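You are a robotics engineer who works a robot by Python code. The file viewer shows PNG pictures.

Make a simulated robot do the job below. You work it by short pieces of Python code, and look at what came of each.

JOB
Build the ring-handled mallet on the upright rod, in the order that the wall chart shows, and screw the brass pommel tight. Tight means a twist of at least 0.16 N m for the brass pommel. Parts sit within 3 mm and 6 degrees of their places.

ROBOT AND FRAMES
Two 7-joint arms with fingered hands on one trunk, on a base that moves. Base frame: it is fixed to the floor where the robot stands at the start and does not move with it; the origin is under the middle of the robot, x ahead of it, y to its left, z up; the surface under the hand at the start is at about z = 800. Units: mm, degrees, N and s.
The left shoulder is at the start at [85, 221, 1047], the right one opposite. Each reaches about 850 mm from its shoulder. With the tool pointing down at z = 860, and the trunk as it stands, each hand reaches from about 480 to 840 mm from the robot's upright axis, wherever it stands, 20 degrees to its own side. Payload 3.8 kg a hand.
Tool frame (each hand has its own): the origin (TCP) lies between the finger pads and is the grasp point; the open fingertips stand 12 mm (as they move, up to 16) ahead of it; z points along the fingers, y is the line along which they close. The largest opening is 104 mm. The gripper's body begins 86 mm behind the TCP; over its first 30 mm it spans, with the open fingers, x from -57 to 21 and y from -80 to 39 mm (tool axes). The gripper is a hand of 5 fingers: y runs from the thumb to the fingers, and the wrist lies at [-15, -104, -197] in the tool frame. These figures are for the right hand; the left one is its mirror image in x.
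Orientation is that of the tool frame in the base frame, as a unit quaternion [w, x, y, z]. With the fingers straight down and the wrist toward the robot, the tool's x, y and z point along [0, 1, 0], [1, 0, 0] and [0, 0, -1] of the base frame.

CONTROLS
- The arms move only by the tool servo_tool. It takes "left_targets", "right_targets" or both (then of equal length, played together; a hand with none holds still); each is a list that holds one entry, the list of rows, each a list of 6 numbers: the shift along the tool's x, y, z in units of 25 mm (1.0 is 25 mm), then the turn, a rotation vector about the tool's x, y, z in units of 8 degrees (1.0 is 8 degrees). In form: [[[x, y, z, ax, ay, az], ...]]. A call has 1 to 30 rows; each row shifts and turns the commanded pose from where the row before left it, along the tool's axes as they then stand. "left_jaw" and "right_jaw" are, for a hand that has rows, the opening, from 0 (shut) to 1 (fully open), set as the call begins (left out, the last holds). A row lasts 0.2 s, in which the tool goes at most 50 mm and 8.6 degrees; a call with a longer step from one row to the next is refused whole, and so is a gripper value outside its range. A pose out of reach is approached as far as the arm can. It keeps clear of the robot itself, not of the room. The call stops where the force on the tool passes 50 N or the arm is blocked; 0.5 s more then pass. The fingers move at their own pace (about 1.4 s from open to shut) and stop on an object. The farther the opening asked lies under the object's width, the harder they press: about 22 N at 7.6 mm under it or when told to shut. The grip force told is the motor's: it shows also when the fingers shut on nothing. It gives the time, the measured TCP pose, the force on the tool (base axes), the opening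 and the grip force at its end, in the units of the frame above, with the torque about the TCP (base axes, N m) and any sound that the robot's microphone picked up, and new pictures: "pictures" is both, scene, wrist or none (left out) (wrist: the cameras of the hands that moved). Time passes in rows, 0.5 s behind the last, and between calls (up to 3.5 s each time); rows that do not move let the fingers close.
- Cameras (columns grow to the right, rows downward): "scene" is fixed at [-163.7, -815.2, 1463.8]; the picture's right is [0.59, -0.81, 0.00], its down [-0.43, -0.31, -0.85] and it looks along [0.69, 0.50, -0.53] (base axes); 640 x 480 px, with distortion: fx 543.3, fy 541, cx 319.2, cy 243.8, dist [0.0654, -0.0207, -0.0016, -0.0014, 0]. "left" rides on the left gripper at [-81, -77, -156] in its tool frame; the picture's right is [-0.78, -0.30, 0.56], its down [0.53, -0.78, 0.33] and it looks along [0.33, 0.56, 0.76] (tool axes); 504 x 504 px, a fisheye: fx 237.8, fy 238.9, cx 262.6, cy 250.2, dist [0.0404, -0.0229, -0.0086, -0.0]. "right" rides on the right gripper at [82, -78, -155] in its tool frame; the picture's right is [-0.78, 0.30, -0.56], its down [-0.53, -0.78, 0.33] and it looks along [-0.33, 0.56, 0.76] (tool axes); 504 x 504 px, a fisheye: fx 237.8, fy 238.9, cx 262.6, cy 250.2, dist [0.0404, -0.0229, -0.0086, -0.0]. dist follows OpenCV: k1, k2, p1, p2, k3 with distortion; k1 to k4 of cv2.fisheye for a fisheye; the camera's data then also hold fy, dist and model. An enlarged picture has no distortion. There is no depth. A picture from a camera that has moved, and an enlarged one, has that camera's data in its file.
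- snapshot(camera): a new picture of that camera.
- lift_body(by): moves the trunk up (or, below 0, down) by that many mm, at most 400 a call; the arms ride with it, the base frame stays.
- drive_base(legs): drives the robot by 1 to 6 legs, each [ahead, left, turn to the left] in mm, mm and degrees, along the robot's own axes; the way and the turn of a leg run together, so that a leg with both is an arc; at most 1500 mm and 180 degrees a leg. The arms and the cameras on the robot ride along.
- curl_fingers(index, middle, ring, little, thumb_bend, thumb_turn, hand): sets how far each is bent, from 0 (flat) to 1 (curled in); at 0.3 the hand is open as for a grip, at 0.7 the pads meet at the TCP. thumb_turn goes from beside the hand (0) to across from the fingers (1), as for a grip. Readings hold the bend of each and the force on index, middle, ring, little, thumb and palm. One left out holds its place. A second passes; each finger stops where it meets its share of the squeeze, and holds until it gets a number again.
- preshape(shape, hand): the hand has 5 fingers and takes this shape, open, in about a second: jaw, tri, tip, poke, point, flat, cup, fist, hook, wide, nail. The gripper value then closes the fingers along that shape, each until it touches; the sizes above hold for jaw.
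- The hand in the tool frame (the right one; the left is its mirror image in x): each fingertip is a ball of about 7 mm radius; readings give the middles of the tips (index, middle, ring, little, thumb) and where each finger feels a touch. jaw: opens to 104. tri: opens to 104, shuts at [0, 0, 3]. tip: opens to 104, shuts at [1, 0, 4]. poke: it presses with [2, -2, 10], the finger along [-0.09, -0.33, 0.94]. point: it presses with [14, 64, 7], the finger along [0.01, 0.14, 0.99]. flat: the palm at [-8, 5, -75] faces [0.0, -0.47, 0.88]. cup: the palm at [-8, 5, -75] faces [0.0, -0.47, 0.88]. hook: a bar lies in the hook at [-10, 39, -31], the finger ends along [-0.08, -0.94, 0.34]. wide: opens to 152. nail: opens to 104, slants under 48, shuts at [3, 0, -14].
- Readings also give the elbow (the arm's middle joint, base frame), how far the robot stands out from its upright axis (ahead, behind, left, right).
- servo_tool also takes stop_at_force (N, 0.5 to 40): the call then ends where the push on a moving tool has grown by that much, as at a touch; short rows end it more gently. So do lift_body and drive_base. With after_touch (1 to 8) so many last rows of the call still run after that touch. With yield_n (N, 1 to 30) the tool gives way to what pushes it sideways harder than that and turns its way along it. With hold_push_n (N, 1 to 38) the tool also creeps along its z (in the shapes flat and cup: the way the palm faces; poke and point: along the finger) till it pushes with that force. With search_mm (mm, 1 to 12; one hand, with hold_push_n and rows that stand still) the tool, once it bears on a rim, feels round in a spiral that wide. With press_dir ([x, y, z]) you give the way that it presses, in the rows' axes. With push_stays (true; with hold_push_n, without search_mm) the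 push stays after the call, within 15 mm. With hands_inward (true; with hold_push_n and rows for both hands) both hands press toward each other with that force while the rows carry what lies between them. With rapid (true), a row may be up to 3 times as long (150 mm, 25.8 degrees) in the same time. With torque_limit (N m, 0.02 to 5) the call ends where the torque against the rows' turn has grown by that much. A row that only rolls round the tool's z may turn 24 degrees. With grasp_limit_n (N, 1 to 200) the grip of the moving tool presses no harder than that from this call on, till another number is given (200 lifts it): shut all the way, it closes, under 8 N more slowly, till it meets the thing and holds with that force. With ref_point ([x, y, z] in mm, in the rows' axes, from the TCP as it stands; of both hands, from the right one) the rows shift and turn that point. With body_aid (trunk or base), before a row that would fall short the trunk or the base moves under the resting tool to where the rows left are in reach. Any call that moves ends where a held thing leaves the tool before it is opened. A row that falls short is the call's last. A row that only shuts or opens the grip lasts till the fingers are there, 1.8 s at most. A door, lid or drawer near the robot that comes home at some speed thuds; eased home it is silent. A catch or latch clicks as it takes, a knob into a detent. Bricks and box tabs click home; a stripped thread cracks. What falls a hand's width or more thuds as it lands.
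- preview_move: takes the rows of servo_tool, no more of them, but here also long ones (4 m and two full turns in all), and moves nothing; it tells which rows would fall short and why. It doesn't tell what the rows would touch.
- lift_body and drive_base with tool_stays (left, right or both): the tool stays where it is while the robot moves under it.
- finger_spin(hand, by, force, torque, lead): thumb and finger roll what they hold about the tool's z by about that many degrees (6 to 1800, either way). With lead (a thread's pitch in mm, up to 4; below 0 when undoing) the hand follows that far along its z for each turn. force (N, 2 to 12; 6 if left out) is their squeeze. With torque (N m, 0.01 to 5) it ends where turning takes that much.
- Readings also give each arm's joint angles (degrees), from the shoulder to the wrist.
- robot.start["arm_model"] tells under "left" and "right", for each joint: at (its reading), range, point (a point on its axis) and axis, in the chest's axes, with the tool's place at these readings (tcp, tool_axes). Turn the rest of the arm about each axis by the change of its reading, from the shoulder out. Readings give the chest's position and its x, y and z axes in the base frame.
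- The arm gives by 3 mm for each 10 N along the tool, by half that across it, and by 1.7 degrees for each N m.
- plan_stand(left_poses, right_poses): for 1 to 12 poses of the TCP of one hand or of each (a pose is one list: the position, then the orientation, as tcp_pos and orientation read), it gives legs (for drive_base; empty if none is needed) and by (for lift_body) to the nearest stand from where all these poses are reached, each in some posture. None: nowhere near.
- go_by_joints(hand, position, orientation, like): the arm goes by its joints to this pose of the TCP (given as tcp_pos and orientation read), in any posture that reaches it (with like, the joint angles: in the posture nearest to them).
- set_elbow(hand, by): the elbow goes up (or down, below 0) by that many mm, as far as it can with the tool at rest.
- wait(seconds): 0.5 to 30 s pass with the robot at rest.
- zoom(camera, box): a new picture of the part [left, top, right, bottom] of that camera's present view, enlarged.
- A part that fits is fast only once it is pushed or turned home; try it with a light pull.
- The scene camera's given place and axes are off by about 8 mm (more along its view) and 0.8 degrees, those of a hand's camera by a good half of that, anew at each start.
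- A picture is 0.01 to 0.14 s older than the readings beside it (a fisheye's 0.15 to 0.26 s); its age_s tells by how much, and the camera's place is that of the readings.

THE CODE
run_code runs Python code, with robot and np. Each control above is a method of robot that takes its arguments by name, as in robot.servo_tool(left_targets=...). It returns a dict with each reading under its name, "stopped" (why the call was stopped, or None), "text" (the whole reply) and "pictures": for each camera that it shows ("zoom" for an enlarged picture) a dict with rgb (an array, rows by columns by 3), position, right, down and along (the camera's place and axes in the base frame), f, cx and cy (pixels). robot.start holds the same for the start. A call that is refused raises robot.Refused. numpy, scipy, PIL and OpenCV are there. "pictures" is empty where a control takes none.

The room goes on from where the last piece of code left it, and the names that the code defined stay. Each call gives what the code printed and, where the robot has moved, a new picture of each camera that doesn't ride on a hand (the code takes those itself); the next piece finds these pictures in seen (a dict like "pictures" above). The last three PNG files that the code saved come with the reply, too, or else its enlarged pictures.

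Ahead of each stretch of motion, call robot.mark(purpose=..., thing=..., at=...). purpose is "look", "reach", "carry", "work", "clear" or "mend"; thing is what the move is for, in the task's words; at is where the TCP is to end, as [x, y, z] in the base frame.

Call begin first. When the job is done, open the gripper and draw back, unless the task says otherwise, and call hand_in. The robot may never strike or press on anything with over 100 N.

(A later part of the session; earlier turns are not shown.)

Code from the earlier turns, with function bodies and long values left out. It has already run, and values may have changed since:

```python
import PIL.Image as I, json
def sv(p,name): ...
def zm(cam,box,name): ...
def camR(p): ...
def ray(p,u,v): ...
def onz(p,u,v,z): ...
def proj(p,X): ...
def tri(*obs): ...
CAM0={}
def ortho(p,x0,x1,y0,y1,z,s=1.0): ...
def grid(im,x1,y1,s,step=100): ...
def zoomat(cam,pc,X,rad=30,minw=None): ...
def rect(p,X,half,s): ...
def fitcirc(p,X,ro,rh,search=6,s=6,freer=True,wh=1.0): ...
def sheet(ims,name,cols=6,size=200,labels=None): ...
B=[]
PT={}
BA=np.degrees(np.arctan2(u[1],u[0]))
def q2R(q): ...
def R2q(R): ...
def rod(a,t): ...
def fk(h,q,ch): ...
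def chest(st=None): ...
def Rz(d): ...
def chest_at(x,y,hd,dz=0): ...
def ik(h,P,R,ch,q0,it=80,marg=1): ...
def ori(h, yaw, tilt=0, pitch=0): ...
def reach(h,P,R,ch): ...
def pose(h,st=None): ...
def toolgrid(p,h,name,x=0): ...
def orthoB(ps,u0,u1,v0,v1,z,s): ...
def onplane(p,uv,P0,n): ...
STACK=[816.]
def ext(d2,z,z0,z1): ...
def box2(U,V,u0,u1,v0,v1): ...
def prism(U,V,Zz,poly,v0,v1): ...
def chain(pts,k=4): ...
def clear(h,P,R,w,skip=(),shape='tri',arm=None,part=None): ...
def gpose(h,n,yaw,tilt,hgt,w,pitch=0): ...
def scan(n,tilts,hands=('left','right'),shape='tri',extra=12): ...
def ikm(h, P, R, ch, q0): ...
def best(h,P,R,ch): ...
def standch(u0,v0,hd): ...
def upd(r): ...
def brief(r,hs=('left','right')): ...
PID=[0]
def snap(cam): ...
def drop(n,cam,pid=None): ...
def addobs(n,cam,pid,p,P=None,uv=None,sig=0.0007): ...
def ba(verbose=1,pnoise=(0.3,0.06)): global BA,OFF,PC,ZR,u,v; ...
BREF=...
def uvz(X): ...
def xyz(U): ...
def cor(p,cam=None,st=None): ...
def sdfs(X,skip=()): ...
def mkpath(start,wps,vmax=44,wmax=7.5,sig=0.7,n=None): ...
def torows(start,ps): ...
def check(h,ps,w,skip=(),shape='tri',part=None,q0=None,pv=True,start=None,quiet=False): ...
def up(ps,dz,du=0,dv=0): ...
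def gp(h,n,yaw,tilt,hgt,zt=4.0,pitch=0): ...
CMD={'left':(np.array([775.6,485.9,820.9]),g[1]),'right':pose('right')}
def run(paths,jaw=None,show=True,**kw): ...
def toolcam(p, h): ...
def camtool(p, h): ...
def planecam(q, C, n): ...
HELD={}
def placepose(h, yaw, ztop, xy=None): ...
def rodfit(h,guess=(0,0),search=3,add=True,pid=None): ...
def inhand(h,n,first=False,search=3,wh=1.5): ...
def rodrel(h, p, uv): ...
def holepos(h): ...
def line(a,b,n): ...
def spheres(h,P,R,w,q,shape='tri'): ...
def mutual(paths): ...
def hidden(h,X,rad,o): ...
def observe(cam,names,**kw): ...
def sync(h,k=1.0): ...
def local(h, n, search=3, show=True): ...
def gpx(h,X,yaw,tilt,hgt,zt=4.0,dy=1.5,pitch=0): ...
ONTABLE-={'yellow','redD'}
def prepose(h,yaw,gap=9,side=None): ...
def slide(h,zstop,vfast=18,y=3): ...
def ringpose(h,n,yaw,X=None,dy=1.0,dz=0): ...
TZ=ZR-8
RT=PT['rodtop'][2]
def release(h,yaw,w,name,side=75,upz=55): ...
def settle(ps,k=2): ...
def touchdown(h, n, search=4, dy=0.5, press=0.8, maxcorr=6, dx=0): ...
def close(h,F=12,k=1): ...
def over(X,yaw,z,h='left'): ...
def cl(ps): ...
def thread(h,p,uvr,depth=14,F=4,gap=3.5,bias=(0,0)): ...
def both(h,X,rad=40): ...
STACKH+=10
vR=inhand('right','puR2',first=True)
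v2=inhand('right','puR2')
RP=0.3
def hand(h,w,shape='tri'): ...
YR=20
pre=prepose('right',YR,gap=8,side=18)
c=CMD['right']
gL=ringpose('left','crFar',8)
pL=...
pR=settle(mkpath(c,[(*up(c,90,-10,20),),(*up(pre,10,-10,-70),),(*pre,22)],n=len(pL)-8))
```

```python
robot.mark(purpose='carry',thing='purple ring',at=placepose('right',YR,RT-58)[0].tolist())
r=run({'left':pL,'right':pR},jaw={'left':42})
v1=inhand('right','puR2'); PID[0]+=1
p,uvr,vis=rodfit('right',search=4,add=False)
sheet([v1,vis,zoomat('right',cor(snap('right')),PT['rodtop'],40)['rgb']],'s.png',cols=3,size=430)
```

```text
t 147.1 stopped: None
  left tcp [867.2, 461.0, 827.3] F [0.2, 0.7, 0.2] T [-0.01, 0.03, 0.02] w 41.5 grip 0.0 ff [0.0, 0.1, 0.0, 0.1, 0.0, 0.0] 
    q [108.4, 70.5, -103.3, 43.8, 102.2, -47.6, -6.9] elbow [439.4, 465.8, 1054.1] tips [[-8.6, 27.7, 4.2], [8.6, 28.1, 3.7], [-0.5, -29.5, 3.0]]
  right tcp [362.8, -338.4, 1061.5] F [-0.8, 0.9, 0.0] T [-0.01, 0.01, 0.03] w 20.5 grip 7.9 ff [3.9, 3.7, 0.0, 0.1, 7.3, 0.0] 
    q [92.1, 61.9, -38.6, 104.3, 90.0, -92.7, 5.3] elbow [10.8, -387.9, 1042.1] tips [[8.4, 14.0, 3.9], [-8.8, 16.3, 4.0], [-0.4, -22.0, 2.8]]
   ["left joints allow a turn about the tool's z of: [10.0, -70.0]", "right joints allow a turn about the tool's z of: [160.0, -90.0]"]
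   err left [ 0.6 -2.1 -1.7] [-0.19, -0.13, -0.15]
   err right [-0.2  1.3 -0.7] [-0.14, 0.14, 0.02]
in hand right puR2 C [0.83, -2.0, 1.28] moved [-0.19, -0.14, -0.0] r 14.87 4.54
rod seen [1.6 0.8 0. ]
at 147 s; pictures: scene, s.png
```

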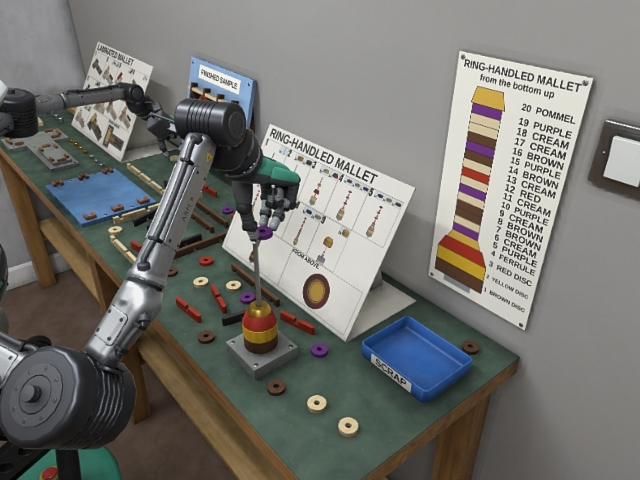

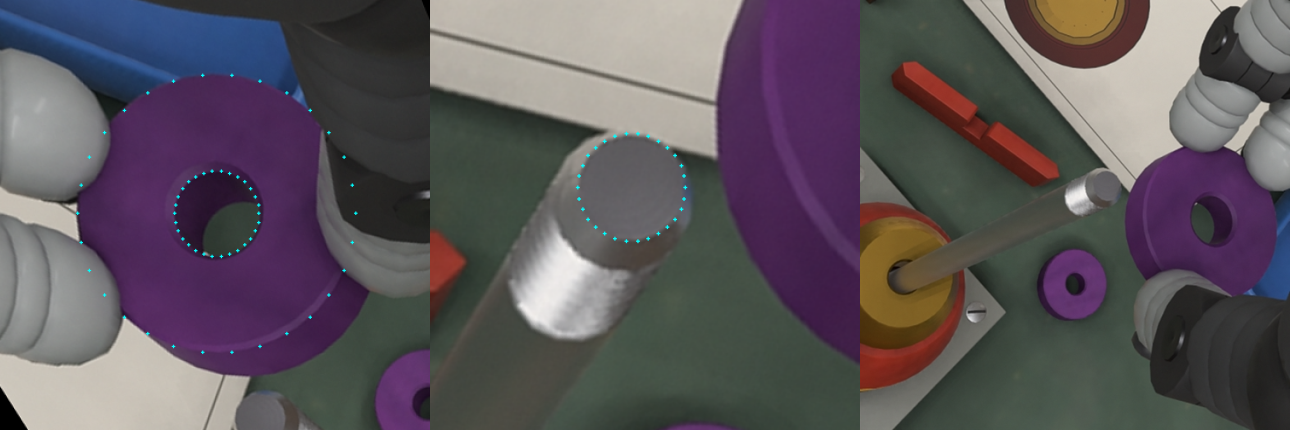

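```python
r,ok=thread('right',p,uvr,depth=74,F=3)
sheet([zoomat('right',cor(snap('right')),PT['rodtop']-[0,0,35],60)['rgb'],zoomat('scene',cor(CAM0['scene'],'scene'),PT['rodtop']-[0,0,35],75)['rgb'][:,80:560]],'s.png',cols=2,size=500)
```

```text
rod [ 361.  -320.3 1044.6] move [ 0.  16.9 -3.6]
t 149.6 stopped: stopped in row 10 (right hand): the force on the tool changed by as much as was asked; the commanded pose now lies on the row's line, as far along as the tool got
  right tcp [362.6, -321.8, 1043.5] F [0.1, 0.6, 0.3] T [0.01, 0.0, -0.01] w 21.0 grip 7.8 ff [3.9, 3.3, 0.1, 0.1, 7.0, 0.1] 
    q [89.0, 63.2, -38.5, 108.9, 89.5, -90.2, 8.0] elbow [4.2, -389.7, 1037.6] tips [[9.8, 14.5, 4.0], [-8.8, 16.3, 4.0], [-0.4, -22.0, 2.8]]
   ["right joints allow a turn about the tool's z of: [170.0, -100.0]", "stopped in row 10 (right hand): the force on the tool changed by as much as was asked; the commanded pose now lies on the row's line, as far along as the tool got"]
   err right [-0.4  1.  62.5] [-0.14, 0.14, 0.02]
hole top [ 361.  -321.5 1041.4] bottom under tip by 11.5
at 150 s; pictures: scene, s.png
```

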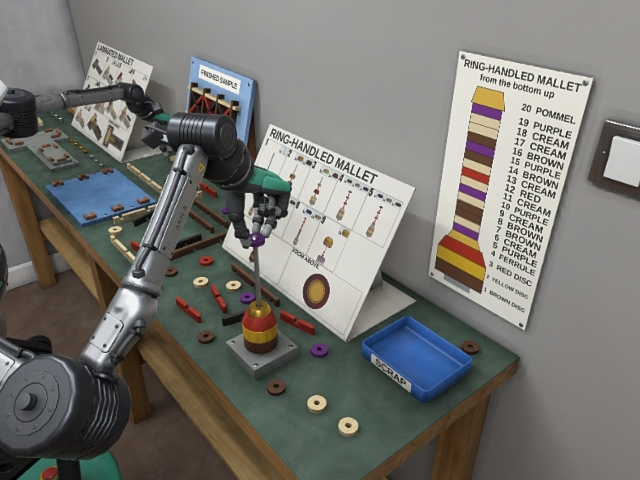

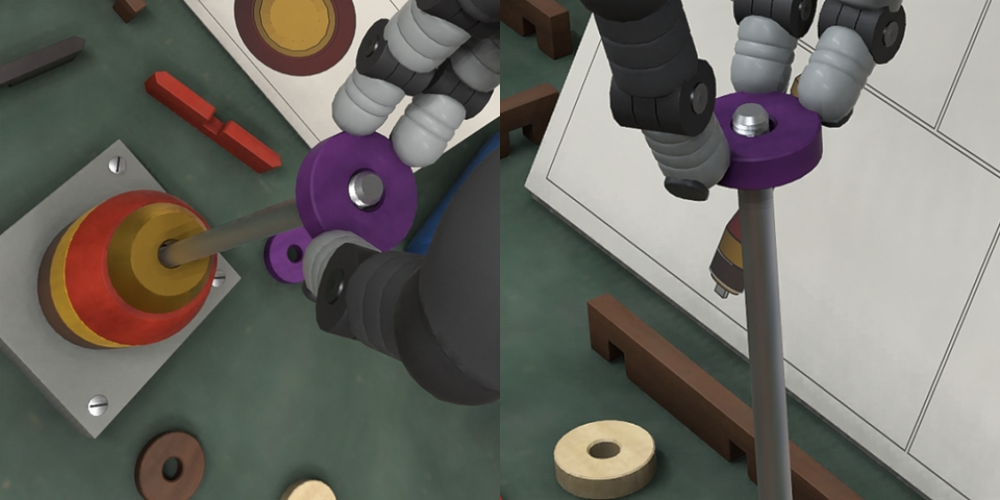

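```python
c=CMD['right']; a=(c[0]+[-0.7,0.8,-1.5],c[1]); b=up(a,-61)
r=run({'right':[a]+line(a,b,13)},stop_at_force=5)
hp=holepos('right'); print(hp,RT-hp[2]+8)
sheet([snap('right')['rgb'],zoomat('scene',cor(CAM0['scene'],'scene'),PT['rodtop']-[0,0,35],75)['rgb'][:,80:560]],'s.png',cols=2,size=500)
```

```text
t 152.8 stopped: None
  right tcp [363.3, -319.0, 982.4] F [-0.8, 0.2, -0.5] T [0.02, 0.0, -0.01] w 21.2 grip 7.7 ff [3.5, 3.8, 0.1, 0.0, 7.0, 0.0] 
    q [79.0, 69.0, -39.0, 115.0, 87.8, -80.5, 7.5] elbow [-27.7, -387.5, 1021.9] tips [[9.8, 14.5, 4.0], [-8.8, 16.3, 4.0], [-0.4, -22.0, 2.8]]
   ["right joints allow a turn about the tool's z of: [180.0, -160.0]"]
   err right [1.4 2.  1.4] [0.0, -0.0, -0.0]
[ 360.4 -319.   980.7] 72.18069523129395
at 153 s; pictures: scene, s.png
```

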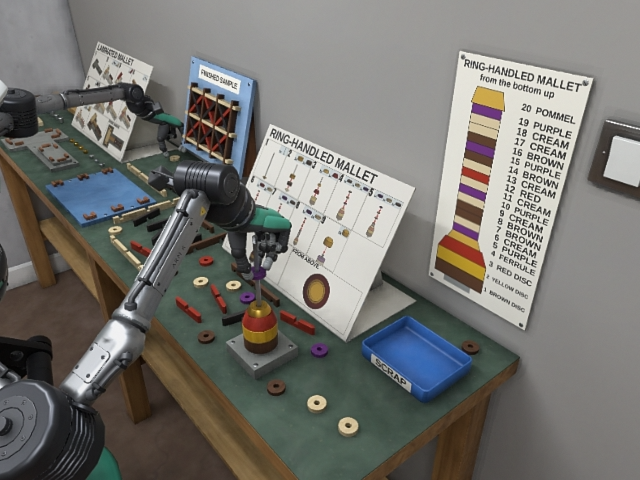

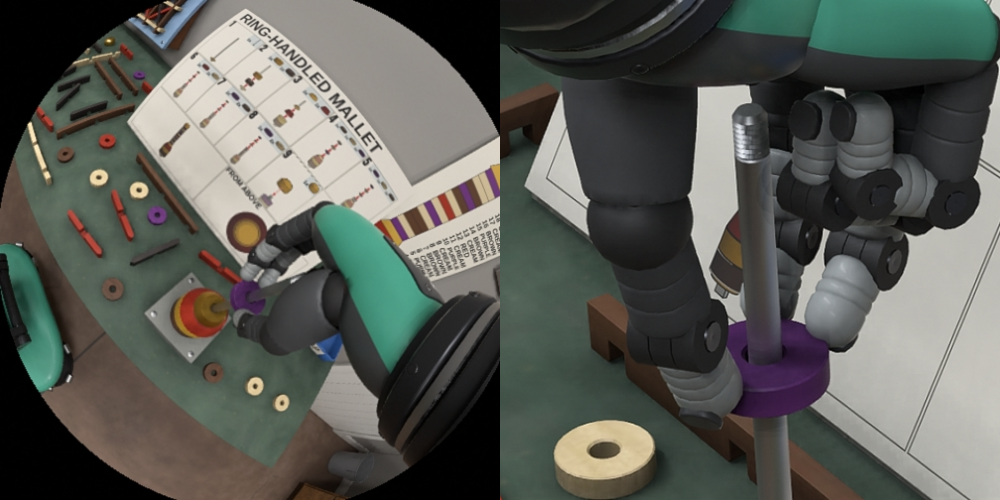

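```python
def letgo(h,yaw,name,w=42,side=70,upz=10):
    global STACKH
    c=CMD[h]; s=1 if h=='right' else -1; d=-s*(Rz(yaw+BA)@[0,1,0])
    pp=[c]+mkpath(c,[(c[0]+[0,0,upz]+side*d,c[1],28)],sig=0.55)
    robot.mark(purpose='clear',thing=name,at=pp[-1][0].tolist())
    r=run({h:pp},jaw={h:w},show=False); HELD.pop(h); STACKH+=8; STACK[0]=TZ+STACKH
    print('letgo',r['stopped'],r[h+'_contact_force'],[l for l in r['text'].split('\n') if 'sound' in l or 'thud' in l or 'heard' in l]); return r
letgo('right',YR,'purple ring')
def grab(h,n,name,F=8,**kw):
    robot.mark(purpose='reach',thing=name,at=[float(PT[n][0]),float(PT[n][1]),812.5])
    r=touchdown(h,n,**kw); ff=r[h+'_finger forces']
    if sum(ff)<1.2: r=run({h:[CMD[h]]*2},hold_push_n=2.5,show=False); print('pushed',r[h+'_tcp_pos'],r[h+'_finger forces'])
    if sum(r[h+'_finger forces'])>9 or r[h+'_tcp_pos'][2]>816.5: raise RuntimeError('tips stand on something')
    r=run({h:[CMD[h]]*4},jaw={h:0},grasp_limit_n=F)
    vis=inhand(h,n,first=True); ONTABLE.discard(n); return vis
TZC={'left':802.3,'right':801.6}
def stackpic(): return zoomat('scene',cor(CAM0['scene'],'scene'),np.r_[PT['rodtop'][:2],STACK[0]-25],75)['rgb'][:,80:560]
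vL=grab('left','crFar','cream ring',press=1.2)
sheet([vL,stackpic()],'s.png',cols=2,size=480)
```

```text
letgo None [0.0, 0.0, -0.3] []
seen [ 0.  -0.2  0. ] r 14.90 4.57 move [ -1.3   1.3 -16.1]
t 156.5 stopped: None
  left tcp [866.6, 463.0, 812.0] F [0.6, 0.1, 0.2] T [0.0, 0.0, 0.0] w 41.5 grip 0.1 ff [0.1, 0.0, 0.0, 0.0, 0.1, 0.1] 
    q [105.8, 70.4, -102.9, 43.6, 103.4, -45.6, -7.4] elbow [440.2, 466.9, 1050.3] tips [[-8.6, 27.7, 4.2], [8.6, 28.1, 3.7], [-0.5, -29.5, 3.0]]
   ["left joints allow a turn about the tool's z of: [10.0, -70.0]"]
   err left [ 1.2 -1.4 -0.9] [-0.19, -0.13, -0.15]
pushed [866.6, 462.8, 811.9] [0.0, 0.0, 0.0, 0.0, 2.1, 0.0]
t 158.4 stopped: None
  left tcp [866.5, 462.8, 811.9] F [-0.4, -0.5, 4.2] T [-0.05, 0.04, -0.02] w 26.3 grip 6.2 ff [1.2, 0.5, 0.1, 0.0, 3.0, 0.0] 
    q [105.7, 70.4, -102.8, 43.6, 103.5, -45.6, -7.4] elbow [440.0, 464.7, 1048.3] tips [[-10.1, 18.1, 3.8], [9.0, 18.7, 4.3], [0.5, -23.1, 2.5]]
   ["left joints allow a turn about the tool's z of: [10.0, -70.0]"]
   err left [-0.1  0.   0. ] [0.0, 0.0, 0.0]
in hand left crFar C [-0.17, -2.52, 1.16] moved [-1.5, -1.78, 0.01] r 14.81 4.53
at 158 s; pictures: scene, s.png
```

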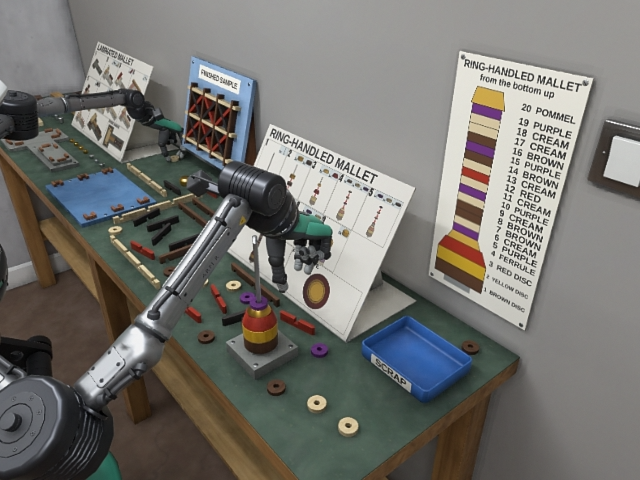

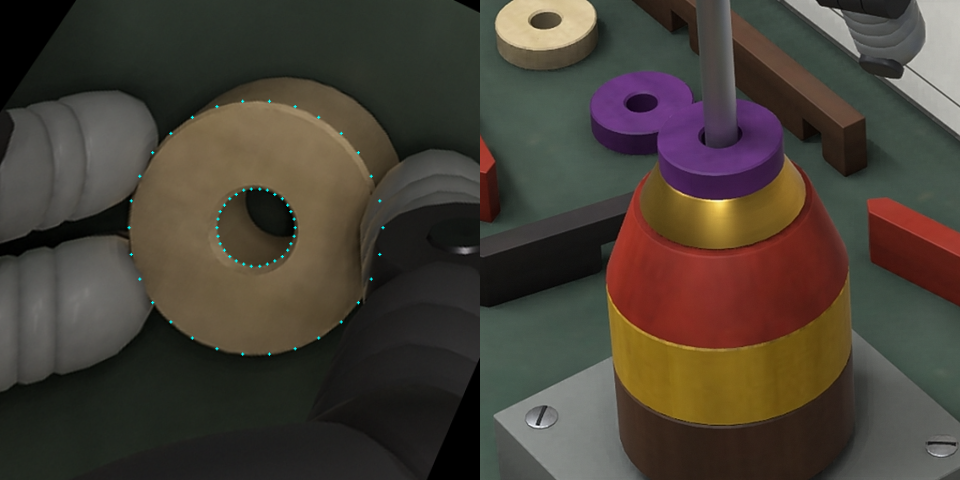

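```python
def toRod(h,yaw,via,lift=30,n=None,du=0):
    c=CMD[h]; pre=prepose(h,yaw,gap=8,side=18); s=1 if h=='right' else -1; d=-s*(Rz(yaw+BA)@[0,1,0])
    wps=[(*up(c,lift*0.4,du*0.2),9),(*up(c,lift,du),20)]+via+[(pre[0]+55*d+[0,0,8],pre[1]),(*pre,22)]
    return [c]+settle(mkpath(c,wps,n=n))
def toRing(h,n,yaw,via,nn=None,app=(0,0),hgt=55):
    g=ringpose(h,n,yaw); return settle(mkpath(CMD[h],via+[(*up(g,hgt,*app),),(*up(g,16),16)],n=nn))
def plan(paths,skips={}):
    ok=True
    for h,pp in paths.items():
        held=h in HELD
        check(h,pp,24 if held else 43,start=CMD[h],part=[16] if held else None,skip=('table',)+tuple(skips.get(h,())),pv=False)
        t=robot.preview_move(**{h+'_targets':[torows(CMD[h],pp)[:30]]})['text'].split('\n')[0]
        if 'every row' not in t: print('  !!',t); ok=False
    if len(paths)>1: mutual(paths)
    return ok
YL=-55
pL=toRod('left',YL,[(xyz([600,600,900]),ori('left',5+BA,0)),(xyz([490,150,1030]),ori('left',-35+BA,0))],lift=40,du=-22)
pR=toRing('right','brR',-12,[],nn=12,app=(-5,-15),hgt=70)
plan({'left':pL,'right':pR},{'right':['brR']})
b=placepose('left',YL,RT-64); Cs=dict(CMD); CMD['right']=pR[-1]; mutual({'left':pL+line(pL[-1],b,4)}); CMD.update(Cs)
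```

```text
left 33 rows; clear [(6, 'rod', 30), (6, 'rod', 31), (6, 'rod', 32)] ik err 0.2 q [130.0, -9.0, -86.0, 60.0, 93.0, -71.0, 33.0] elbow [ 389.2  103.1 1178.5]
right 14 rows; clear [(25, 'plate', 11), (25, 'plate', 12), (25, 'plate', 13)] ik err 0.3 q [58.0, 88.0, -48.0, 124.0, 64.0, -57.0, 40.0] elbow [-117.4 -368.7 1046.7]
mutual 71 at 30
mutual 34 at 36
at 158 s; pictures: scene
```

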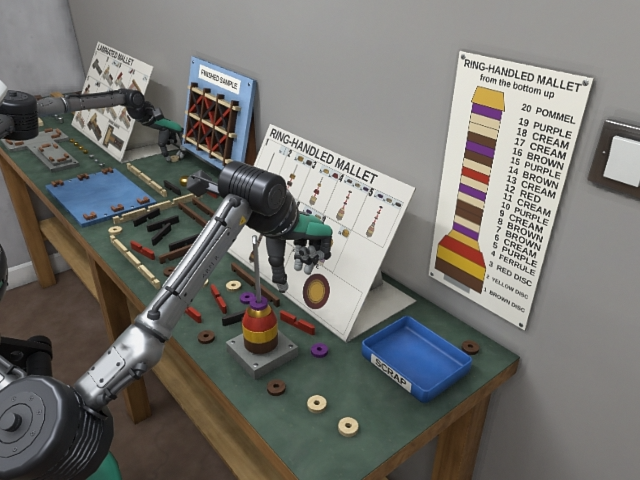

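```python
def toRod(h,yaw,via,lift=30,n=None,du=0,dv=0):
    c=CMD[h]; pre=prepose(h,yaw,gap=8,side=18); s=1 if h=='right' else -1; d=-s*(Rz(yaw+BA)@[0,1,0])
    wps=[(*up(c,lift*0.35,du*0.2,dv*0.2),9),(*up(c,lift,du,dv),24)]+via+[(pre[0]+45*d+[0,0,6],pre[1]),(*pre,25)]
    return settle(mkpath(c,wps,n=n,vmax=48.5,wmax=8))
pL=toRod('left',YL,[(xyz([600,600,900]),ori('left',5+BA,0)),(xyz([490,150,1030]),ori('left',-35+BA,0))],lift=36,du=-20)
pR=toRing('right','brR',2,[],nn=12,app=(-5,-15),hgt=70)
plan({'left':pL,'right':pR},{'right':['brR']})
Cs=dict(CMD); CMD['right']=pR[-1]; mutual({'left':pL+line(pL[-1],b,4)}); CMD.update(Cs)
def look(h):
    v1=inhand(h,HELD[h]['n']); PID[0]+=1; p,uvr,vis=rodfit(h,search=4,add=False); return p,uvr,[v1,vis]
robot.mark(purpose='carry',thing='cream ring',at=b[0].tolist())
r=run({'left':pL,'right':pR})
p,uvr,ims=look('left'); sheet(ims,'s.png',cols=2,size=400)
```

```text
left 29 rows; clear [(6, 'rod', 26), (6, 'rod', 27), (6, 'rod', 28)] ik err 0.3 q [130.0, -9.0, -86.0, 60.0, 93.0, -71.0, 33.0] elbow [ 389.2  103.1 1178.5]
right 14 rows; clear [(19, 'plate', 11), (19, 'plate', 12), (19, 'plate', 13)] ik err 0.3 q [57.0, 90.0, -47.0, 120.0, 77.0, -51.0, 18.0] elbow [-121.4 -367.2 1050.9]
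mutual 96 at 26
mutual 55 at 32
t 164.6 stopped: None
  left tcp [377.6, -319.7, 1059.1] F [-0.7, -0.2, 0.9] T [0.0, 0.01, -0.01] w 24.2 grip 8.3 ff [3.0, 3.2, 0.0, 0.0, 5.9, 0.0] 
    q [128.4, -9.7, -83.7, 59.7, 90.0, -71.7, 33.5] elbow [391.5, 100.3, 1171.2] tips [[-7.8, 17.3, 2.6], [9.2, 17.4, 2.6], [-2.0, -19.3, 3.3]]
  right tcp [310.9, -393.2, 829.3] F [-0.6, -0.5, -0.4] T [0.03, 0.0, -0.02] w 41.1 grip 0.1 ff [0.0, 0.0, 0.0, 0.0, 0.1, 0.1] 
    q [53.9, 89.8, -44.0, 119.9, 77.1, -50.3, 18.0] elbow [-121.7, -366.4, 1051.6] tips [[9.4, 27.8, 4.0], [-9.1, 27.7, 3.9], [-0.3, -29.4, 3.3]]
   ["left joints allow a turn about the tool's z of: [50.0, -40.0]", "right joints allow a turn about the tool's z of: [90.0, -180.0]"]
   err left [ 0.4 -2.8 -2.9] [-0.22, 0.31, 0.32]
   err right [0.2 1.6 0.3] [0.26, -0.33, 0.16]
in hand left crFar C [-0.36, -2.05, 1.16] moved [-0.19, 0.47, -0.0] r 14.76 4.54
rod seen [ 1.2 -0.2  0. ]
at 165 s; pictures: scene, s.png
```

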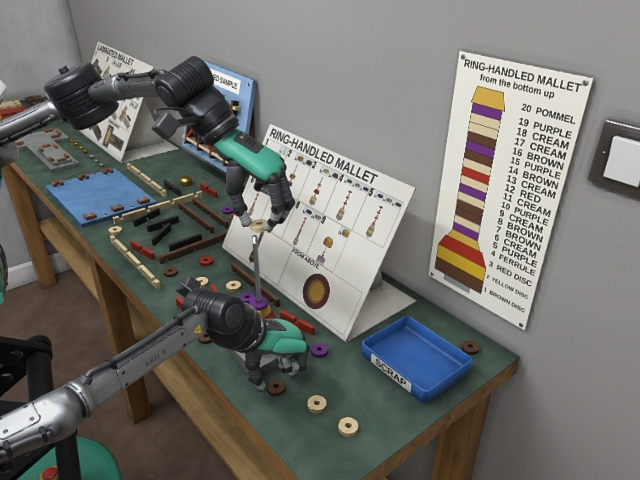

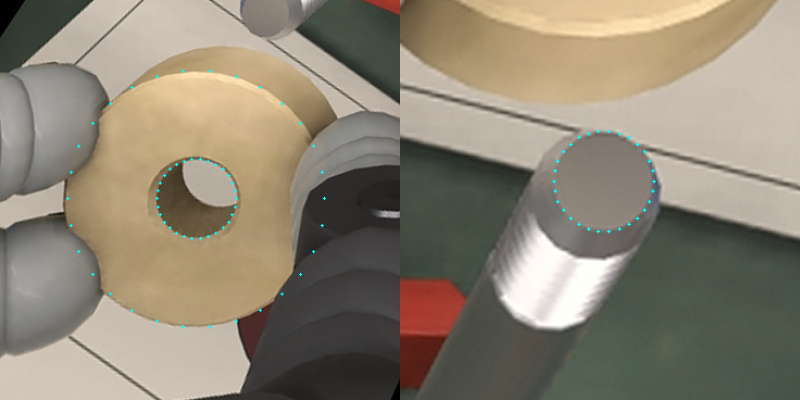

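```python
r,ok=thread('left',p,uvr,depth=72,F=6)
ims=[zoomat('scene',cor(CAM0['scene'],'scene'),PT['rodtop']-[0,0,35],75)['rgb'][:,80:560]]
if ok>60:
    letgo('left',YL,'cream ring')
    def grab(h,n,name,F=8,**kw):
        robot.mark(purpose='reach',thing=name,at=[float(PT[n][0]),float(PT[n][1]),812.5])
        r=touchdown(h,n,**kw); ff=r[h+'_finger forces']
        if sum(ff)<1.2: r=run({h:[CMD[h]]*2},hold_push_n=2.5,show=False); print('pushed',r[h+'_tcp_pos'],r[h+'_finger forces'])
        if sum(r[h+'_finger forces'])>12 or r[h+'_tcp_pos'][2]>816.5: raise RuntimeError('tips stand on something')
        r=run({h:[CMD[h]]*6},jaw={h:0},grasp_limit_n=F)
        if r[h+'_gripper_force']<0.9*F or r[h+'_finger forces'][4]<0.6*F: r=run({h:[CMD[h]]*2})
        vis=inhand(h,n,first=True); ONTABLE.discard(n); return vis
    ims+=[grab('right','brR','brown ring',press=1.5),stackpic()]
sheet(ims,'s.png',cols=3,size=430)
```

```text
rod [ 360.5 -321.2 1044.8] move [-16.5  -3.8  -1.6]
t 169.2 stopped: None
  left tcp [362.3, -322.5, 983.0] F [-0.6, 0.2, 0.4] T [-0.04, 0.03, 0.02] w 24.2 grip 7.7 ff [3.2, 4.6, 0.0, 0.0, 6.4, 0.0] 
    q [124.1, -8.2, -90.3, 69.1, 85.6, -64.9, 42.0] elbow [402.7, 102.0, 1150.2] tips [[-7.8, 17.3, 2.6], [8.0, 18.1, 4.2], [0.1, -20.0, 3.4]]
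   ["left joints allow a turn about the tool's z of: [60.0, -40.0]"]
   err left [ 1.6 -1.8 -1.9] [-0.22, 0.31, 0.32]
hole top [ 360.9 -321.   981.3] bottom under tip by 71.6
letgo None [-0.3, 0.2, -0.7] []
seen [ 1.2 -0.5  0. ] r 14.93 4.59 move [  1.7  -0.8 -18.6]
t 173.3 stopped: None
  right tcp [313.4, -394.9, 812.4] F [0.1, -0.8, 1.9] T [0.01, 0.03, 0.02] w 41.0 grip 0.1 ff [0.4, 0.5, 0.0, 0.1, 1.2, 0.1] 
    q [52.5, 88.8, -45.1, 119.1, 74.9, -48.5, 18.4] elbow [-119.5, -365.5, 1047.7] tips [[9.4, 27.8, 4.0], [-9.1, 27.7, 3.9], [-0.3, -29.4, 3.3]]
   ["right joints allow a turn about the tool's z of: [120.0, -180.0]"]
   err right [1.  0.7 2. ] [0.26, -0.33, 0.16]
t 175.0 stopped: None
  right tcp [313.3, -394.6, 812.4] F [-0.5, -0.2, 2.8] T [0.01, 0.04, -0.01] w 21.0 grip 8.0 ff [4.4, 5.9, 0.0, 0.0, 9.5, 0.0] 
    q [52.5, 88.8, -45.1, 119.1, 75.0, -48.4, 18.5] elbow [-118.2, -368.1, 1045.9] tips [[9.1, 14.4, 4.0], [-8.7, 17.5, 4.2], [0.6, -21.3, 2.7]]
   ["right joints allow a turn about the tool's z of: [120.0, -180.0]"]
   err right [0.9 1.  2. ] [0.26, -0.33, 0.16]
in hand right brR C [-0.95, 0.31, 2.07] moved [0.19, 1.18, -0.0] r 14.94 4.58
at 175 s; pictures: scene, s.png
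```

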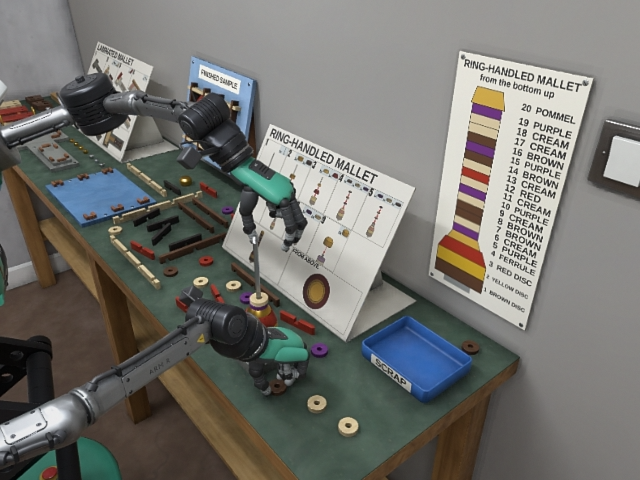

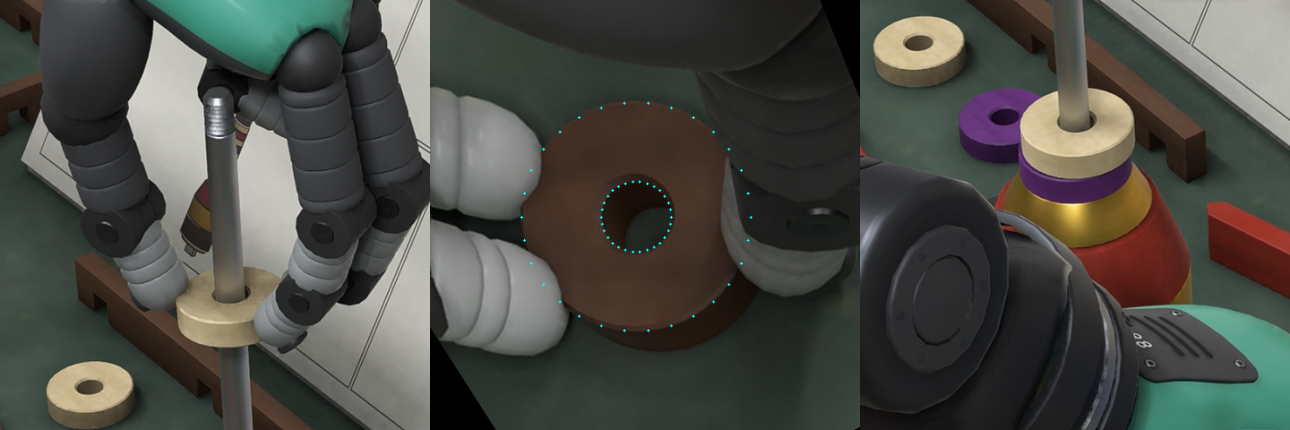

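```python
_grab=grab
def grab(h,n,name,**kw):
    vis=_grab(h,n,name,**kw); HELD[h]['z0']=0.6*812.0+0.4*(HELD[h]['z0']+pose(h)[0][2])/2; return vis
HELD['right']['z0']=812.2
sync('left',0.7); sync('right',0.3)
YR=20
pR=toRod('right',YR,[],lift=40,du=-2,dv=-6)
pL=toRing('left','brM',-50,[(xyz([440,-120,940]),ori('left',-52+BA,0))],hgt=50)
plan({'left':pL,'right':pR},{'left':['brM']})
b=placepose('right',YR,RT-64); Cs=dict(CMD); CMD['left']=pL[-1]; mutual({'right':pR+line(pR[-1],b,4)}); CMD.update(Cs)
```

```text
left 11 rows; clear [(13, 'plate', 8), (13, 'plate', 9), (13, 'plate', 10)] ik err 0.2 q [116.0, 7.0, -103.0, 106.0, 61.0, -61.0, 75.0] elbow [ 460.8  161.1 1105.4]
right 14 rows; clear [(6, 'rod', 11), (6, 'rod', 12), (6, 'rod', 13)] ik err 0.1 q [88.0, 59.0, -33.0, 104.0, 88.0, -97.0, 5.0] elbow [  22.1 -388.2 1032.6]
mutual 64 at 4
mutual 63 at 1
at 175 s; pictures: scene
```

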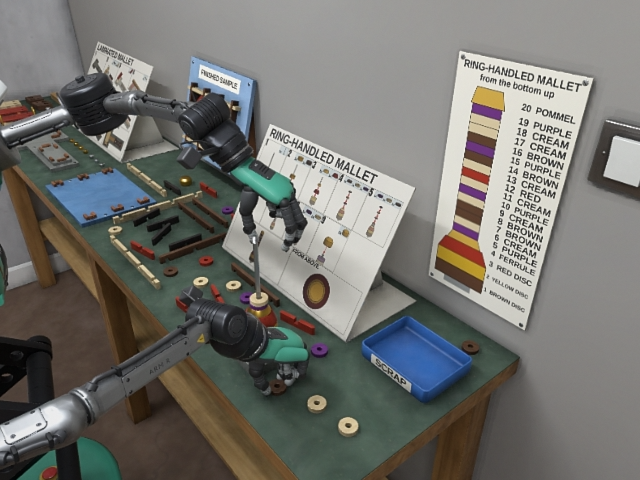

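```python
def place(h,yaw,name,paths,jaw=None,side=70):
    depth=min(72,RT-STACK[0]-0.8)
    robot.mark(purpose='carry',thing=name,at=placepose(h,yaw,RT-depth+8)[0].tolist())
    r=run(paths,jaw=jaw)
    if r['stopped']: raise RuntimeError(r['stopped'])
    C0=HELD[h]['C'].copy(); p,uvr,ims=look(h); X=onz(cor(p),*uvr,RT)
    if np.linalg.norm(HELD[h]['C']-C0)>1.6 or np.linalg.norm(X[:2]-[360.3,-320.7])>2.8:
        sheet(ims,'s.png',cols=2,size=450); globals().update(p=p,uvr=uvr); raise RuntimeError('look first')
    r,ok=thread(h,p,uvr,depth=depth,F=6)
    if ok<depth-6: sheet(ims+both(h,PT['rodtop']),'s.png',cols=4,size=330); raise RuntimeError('stopped early')
    letgo(h,yaw,name,side=side); return ims
ims=place('right',YR,'brown ring',{'left':pL,'right':pR})
ims+=[grab('left','brM','brown ring',press=1.5),stackpic()]
sheet(ims,'s.png',cols=4,size=330)
```

```text
t 178.0 stopped: None
  left tcp [332.9, -214.1, 826.9] F [0.4, -1.0, -0.4] T [-0.02, 0.01, -0.01] w 41.2 grip 0.1 ff [0.0, 0.0, 0.0, 0.0, 0.0, 0.0] 
    q [116.3, 7.7, -102.7, 106.6, 61.5, -61.7, 74.1] elbow [464.2, 162.6, 1099.4] tips [[-8.7, 28.0, 4.1], [7.6, 27.9, 4.1], [-0.6, -29.8, 3.5]]
  right tcp [360.7, -336.7, 1062.6] F [-0.4, 0.8, -0.5] T [0.0, -0.01, 0.02] w 21.1 grip 8.2 ff [3.6, 4.9, 0.0, 0.1, 7.7, 0.0] 
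    q [89.2, 58.0, -32.1, 103.6, 87.3, -98.3, 5.9] elbow [28.6, -388.4, 1028.4] tips [[9.1, 14.4, 4.0], [-9.2, 16.5, 4.2], [0.6, -21.3, 2.7]]
   ["left joints allow a turn about the tool's z of: [140.0, -90.0]", "right joints allow a turn about the tool's z of: [150.0, -80.0]"]
   err left [ 1.5  1.1 -2.1] [0.18, -0.03, -0.23]
   err right [-0.   1.3 -0.3] [0.18, 0.03, -0.07]
in hand right brR C [-0.99, -0.29, 1.99] moved [-0.04, -0.6, 0.0] r 15.04 4.60
rod seen [1.4 0.4 0. ]
rod [ 360.8 -320.7 1044.6] move [ 0.7 17.9 -4. ]
t 182.7 stopped: None
  right tcp [362.4, -319.6, 983.8] F [0.7, 0.4, 0.8] T [-0.02, 0.03, -0.01] w 17.3 grip 8.1 ff [2.2, 2.3, 0.0, 0.0, 4.6, 0.1] 
    q [77.2, 65.7, -33.4, 114.0, 86.6, -85.8, 7.9] elbow [-13.0, -387.7, 1005.4] tips [[8.9, 10.5, 3.0], [-9.3, 13.9, 3.0], [0.1, -16.8, 2.8]]
   ["right joints allow a turn about the tool's z of: [180.0, -160.0]"]
   err right [1.  0.5 0.4] [0.18, 0.03, 0.02]
hole top [ 361.9 -321.2  981.5] bottom under tip by 71.4
letgo None [0.2, 0.3, -0.4] []
seen [-0.6  0.4  0. ] r 14.77 4.55 move [ -2.6   0.  -15.5]
t 187.2 stopped: None
  left tcp [330.4, -214.5, 813.4] F [0.1, 1.6, 3.0] T [-0.13, 0.0, 0.01] w 42.6 grip 0.0 ff [3.2, 0.1, 0.0, 0.1, 0.1, 0.0] 
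    q [115.1, 7.2, -103.6, 106.7, 59.4, -61.6, 75.5] elbow [460.8, 159.1, 1087.9] tips [[-8.2, 28.1, 4.3], [7.6, 27.9, 4.1], [-0.6, -29.8, 3.5]]
   ["left joints allow a turn about the tool's z of: [140.0, -90.0]"]
   err left [ 1.6  0.7 -0.2] [0.18, -0.03, -0.23]
t 189.3 stopped: None
  left tcp [330.3, -214.4, 813.9] F [0.1, -1.4, 3.7] T [-0.05, 0.01, 0.01] w 20.6 grip 7.3 ff [6.6, 4.1, 0.1, 0.0, 8.1, 0.1] 
    q [115.2, 7.3, -103.6, 106.9, 59.2, -61.6, 75.6] elbow [460.8, 159.1, 1087.9] tips [[-8.8, 17.5, 4.3], [9.1, 17.3, 4.1], [0.6, -19.7, 3.0]]
   ["left joints allow a turn about the tool's z of: [140.0, -90.0]"]
   err left [1.5 0.8 0.3] [-0.05, -0.08, -0.12]
in hand left brM C [-0.39, -1.75, 2.37] moved [1.03, -0.3, -0.0] r 14.86 4.55
at 189 s; pictures: scene, s.png
```

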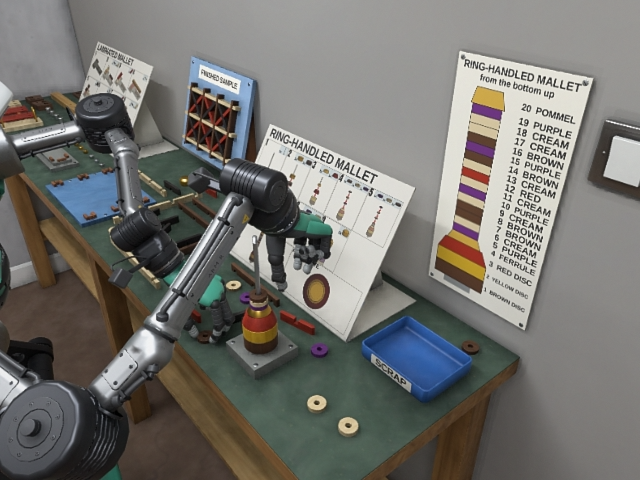

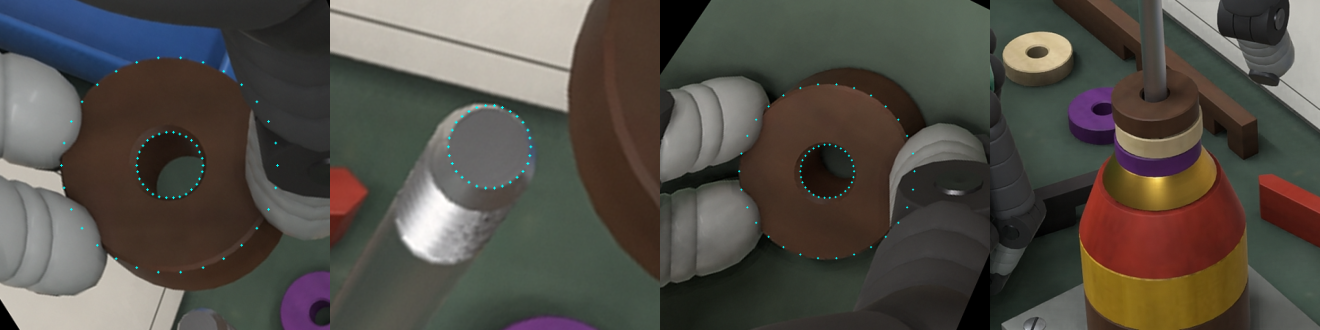

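```python
sync('left',0.5); sync('right',0.7)
pL=toRod('left',YL,[],lift=45,du=2,dv=4)
pR=toRing('right','crR2',40,[],hgt=60)
plan({'left':pL,'right':pR},{'right':['crR2']})
def scan2(h,n,yaws,w=38,tilts=(0,),shape='tri',dzs=(0,16,40)):
    for t in tilts:
      for yw in yaws:
        g=ringpose(h,n,yw); R=ori(h,yw+BA,t,RP); g=(np.r_[PT[n][:2],808.3]-R@np.array([0,-1,3.8]),R); out=[]
        for dz in dzs:
            Hs=hand(h,w,shape); X=up(g,dz)[0]+Hs[:,:3]@R.T; D=sdfs(X,(n,'table')); m={k:(d-Hs[:,3]).min() for k,d in D.items()}
            out.append(' '.join('%s:%.0f'%(k[:6],m[k]) for k in sorted(m,key=m.get)[:3]))
        print(n,h,t,yw,' | '.join(out))
scan2('left','puFar',range(0,50,6))
```

```text
left 14 rows; clear [(7, 'rod', 11), (7, 'rod', 12), (7, 'rod', 13)] ik err 0.3 q [131.0, -10.0, -83.0, 59.0, 91.0, -73.0, 32.0] elbow [ 389.4  100.6 1169.1]
right 12 rows; clear [(26, 'crR1', 9), (26, 'crR1', 10), (26, 'crR1', 11)] ik err 0.2 q [64.0, 65.0, -32.0, 69.0, 99.0, -83.0, -60.0] elbow [ -22.9 -381.3  972.6]
mutual 136 at 0
puFar left 0 0 lattic:-1 strip:1 board:1 | board:-6 lattic:2 strip:8 | board:-3 lattic:1 strip:26
puFar left 0 6 strip:1 board:2 lattic:3 | board:-5 lattic:5 strip:8 | board:-2 lattic:4 strip:26
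puFar left 0 12 strip:1 board:3 lattic:6 | board:-3 lattic:7 strip:8 | board:-0 lattic:3 strip:26
puFar left 0 18 strip:2 board:3 lattic:7 | board:-3 lattic:5 strip:9 | board:-1 lattic:-0 strip:27
puFar left 0 24 board:1 strip:3 lattic:9 | board:-6 lattic:4 strip:10 | lattic:-4 board:-3 strip:27
puFar left 0 30 easel1:-1 board:0 strip:5 | board:-7 lattic:4 easel1:5 | lattic:-6 board:-3 easel1:16
puFar left 0 36 easel1:-11 board:1 strip:7 | easel1:-6 board:-6 lattic:5 | lattic:-5 board:-2 easel1:4
puFar left 0 42 easel1:-17 board:2 strip:9 | easel1:-15 board:-4 lattic:7 | easel1:-7 lattic:-1 board:-1
puFar left 0 48 easel1:-17 board:3 strip:7 | easel1:-17 board:-2 lattic:8 | easel1:-15 lattic:0 board:1
at 189 s; pictures: scene
```

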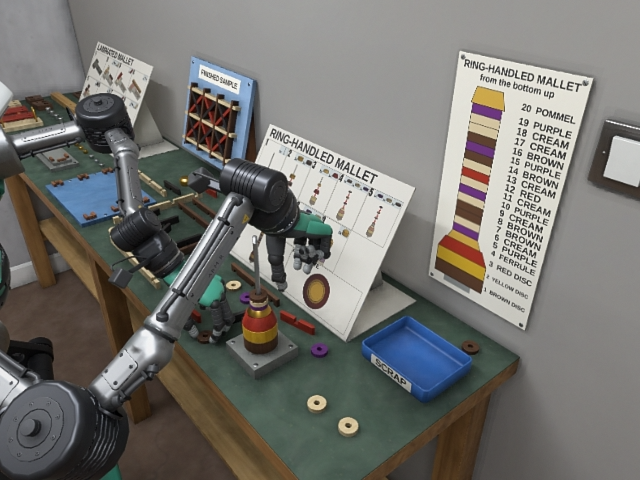

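```python
ims=place('left',YL,'brown ring',{'left':pL,'right':pR})
ims+=[grab('right','crR2','cream ring',press=1.5),stackpic()]
sheet(ims,'s.png',cols=4,size=330)
scan2('left','puM',range(-105,-60,8),w=36)
```

```text
t 191.3 stopped: stopped in row 8 (left hand): the held thing left the tool; the commanded pose is now the measured one
  left tcp [368.8, -246.6, 946.6] F [0.0, 0.1, 0.0] T [-0.02, 0.01, 0.0] w 4.3 grip 0.1 ff [0.0, 0.1, 0.0, 0.0, 0.0, 0.0] 
    q [122.9, 7.1, -91.5, 93.4, 78.8, -66.2, 54.2] elbow [455.4, 163.1, 1137.6] tips [[-8.9, 9.1, 4.8], [8.7, 10.2, 4.4], [-0.6, -12.5, 2.8]]
  right tcp [316.3, -522.3, 870.4] F [0.1, 0.8, -0.1] T [0.0, 0.01, 0.03] w 42.6 grip 0.0 ff [0.0, 0.1, 0.0, 0.0, 0.1, 0.1] 
    q [67.5, 65.0, -31.0, 71.1, 98.3, -86.5, -54.9] elbow [-20.6, -384.3, 986.0] tips [[9.0, 27.7, 4.0], [-8.5, 28.3, 4.4], [-0.2, -28.4, 2.9]]
   ["left joints allow a turn about the tool's z of: [110.0, -80.0]", "right joints allow a turn about the tool's z of: [210.0, -50.0]", 'stopped in row 8 (left hand): the held thing left the tool; the commanded pose is now the measured one']
   err left [  -8.4   69.5 -116.6] [0.13, 0.01, 2.77]
   err right [ 3.8  9.5 41.4] [0.35, -0.14, -0.66]
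Traceback (most recent call last):
  File "code89", line 2, in <module>
    ims=place('left',YL,'brown ring',{'left':pL,'right':pR})
  File "code87", line 6, in place
    if r['stopped']: raise RuntimeError(r['stopped'])
                     ^^^^^^^^^^^^^^^^^^^^^^^^^^^^^^^^
RuntimeError: stopped in row 8 (left hand): the held thing left the tool; the commanded pose is now the measured one
at 191 s; pictures: scene
```

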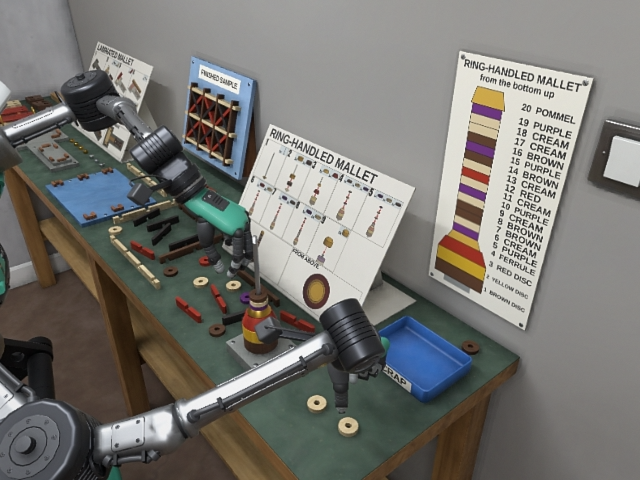

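```python
print(r['text'][-400:])
HELD.pop('left'); ONTABLE.add('brM')
ps=zm('scene',[165,285,271,365],'f1'); ps['cam']='scene'
X=onz(cor(CAM0['scene'],'scene'),216,329,ZR); PT['brM']=X; B[:]=[b for b in B if b['n']!='brM']; BREF.pop('brM',None)
P,r1,r2,vis=fitcirc(cor(ps),X,15,4.5,search=8); print(uvz(P),r1,r2); PT['brM']=P
pc=snap('left'); sv(zoomat('left',cor(pc),P,90),'f2.png')
```

```text
89.9, -43.9, 120.0, 77.3, -50.3, 18.0]
right_elbow: [-120.0, -367.1, 1051.0]
left joints allow a turn about the tool's z of: [60.0, -40.0]
trunk travel left (down, up): [-143.0, 313.0]
robot x, y, heading: [22.3, 141.4, -28.5]
stands out: [574.0, 357.0, 342.0, 578.0]
chest position: [63.7, 115.2, 1064.4]
chest axes: [[0.8501, -0.4616, -0.2537], [0.4772, 0.8788, 0.0002], [0.2228, -0.1212, 0.9673]]
[ 396.3 -123.2  810.2] 14.937557606771435 4.485680706667366
at 191 s; pictures: f1.png, f2.png
```

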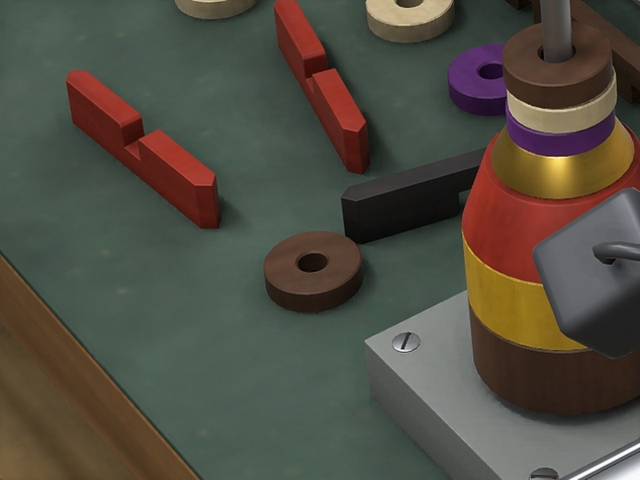

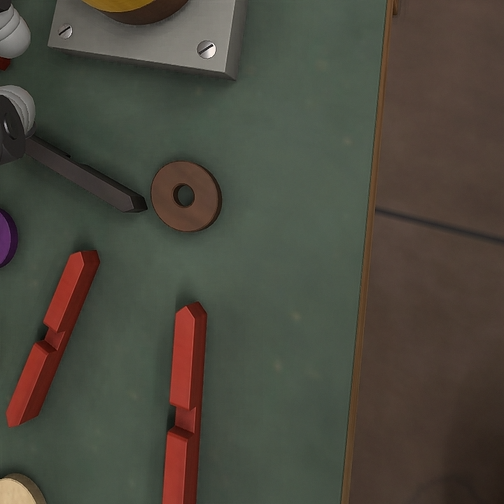

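```python
X,vis=local('left','brM',search=4); PT['brM'][:2]=X[:2]; print(uvz(X))
pc=cor(snap('left')); p=cor(zoomat('left',pc,X,110))
I.fromarray(grid(orthoB([pc,p],330,540,-200,0,817,4.5),540,0,4.5,20)).save('m.png')
scan2('left','brM',range(-120,-59,10),w=37,dzs=(0,16))
for yw in (-80,-90,-100,-110): print(yw,best('left',*ringpose('left','brM',yw),chest()))
```

```text
local left brM d [ 0.2 -0.1  0. ] r 14.80 4.80 tool [ -0.4 -30.8 136.1]
[ 396.5 -123.3  810.2]
brM left 0 -120 strip:3 plate:9 stack:17 | strip:5 plate:16 stack:19
brM left 0 -110 strip:6 plate:8 stack:23 | strip:8 plate:15 stack:24
brM left 0 -100 strip:5 plate:8 stack:24 | strip:11 plate:15 stack:24
brM left 0 -90 strip:1 plate:9 stack:23 | strip:8 plate:16 stack:23
brM left 0 -80 strip:-1 plate:8 stack:24 | strip:6 plate:15 stack:24
brM left 0 -70 strip:-0 plate:8 stack:24 | strip:6 plate:15 stack:24
brM left 0 -60 strip:3 plate:9 stack:23 | strip:8 plate:16 stack:23
-80 (array([ 92.4,  14.6, -83.7,  99.5,  66.2, -60.2,  20.6]), np.float64(37.62908733369015))
-90 (array([ 91.9,  14.4, -82.6,  96.3,  74.4, -58.8,   5.4]), np.float64(37.43470292526075))
-100 (array([ 91.4,  13.4, -81.4,  92.3,  82.8, -59.6,  -9.9]), np.float64(36.422918026839575))
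-110 (array([ 91.9,  11.8, -81.2,  87.6,  91.3, -61.5, -24.7]), np.float64(34.77496547955141))
at 191 s; pictures: m.png
```

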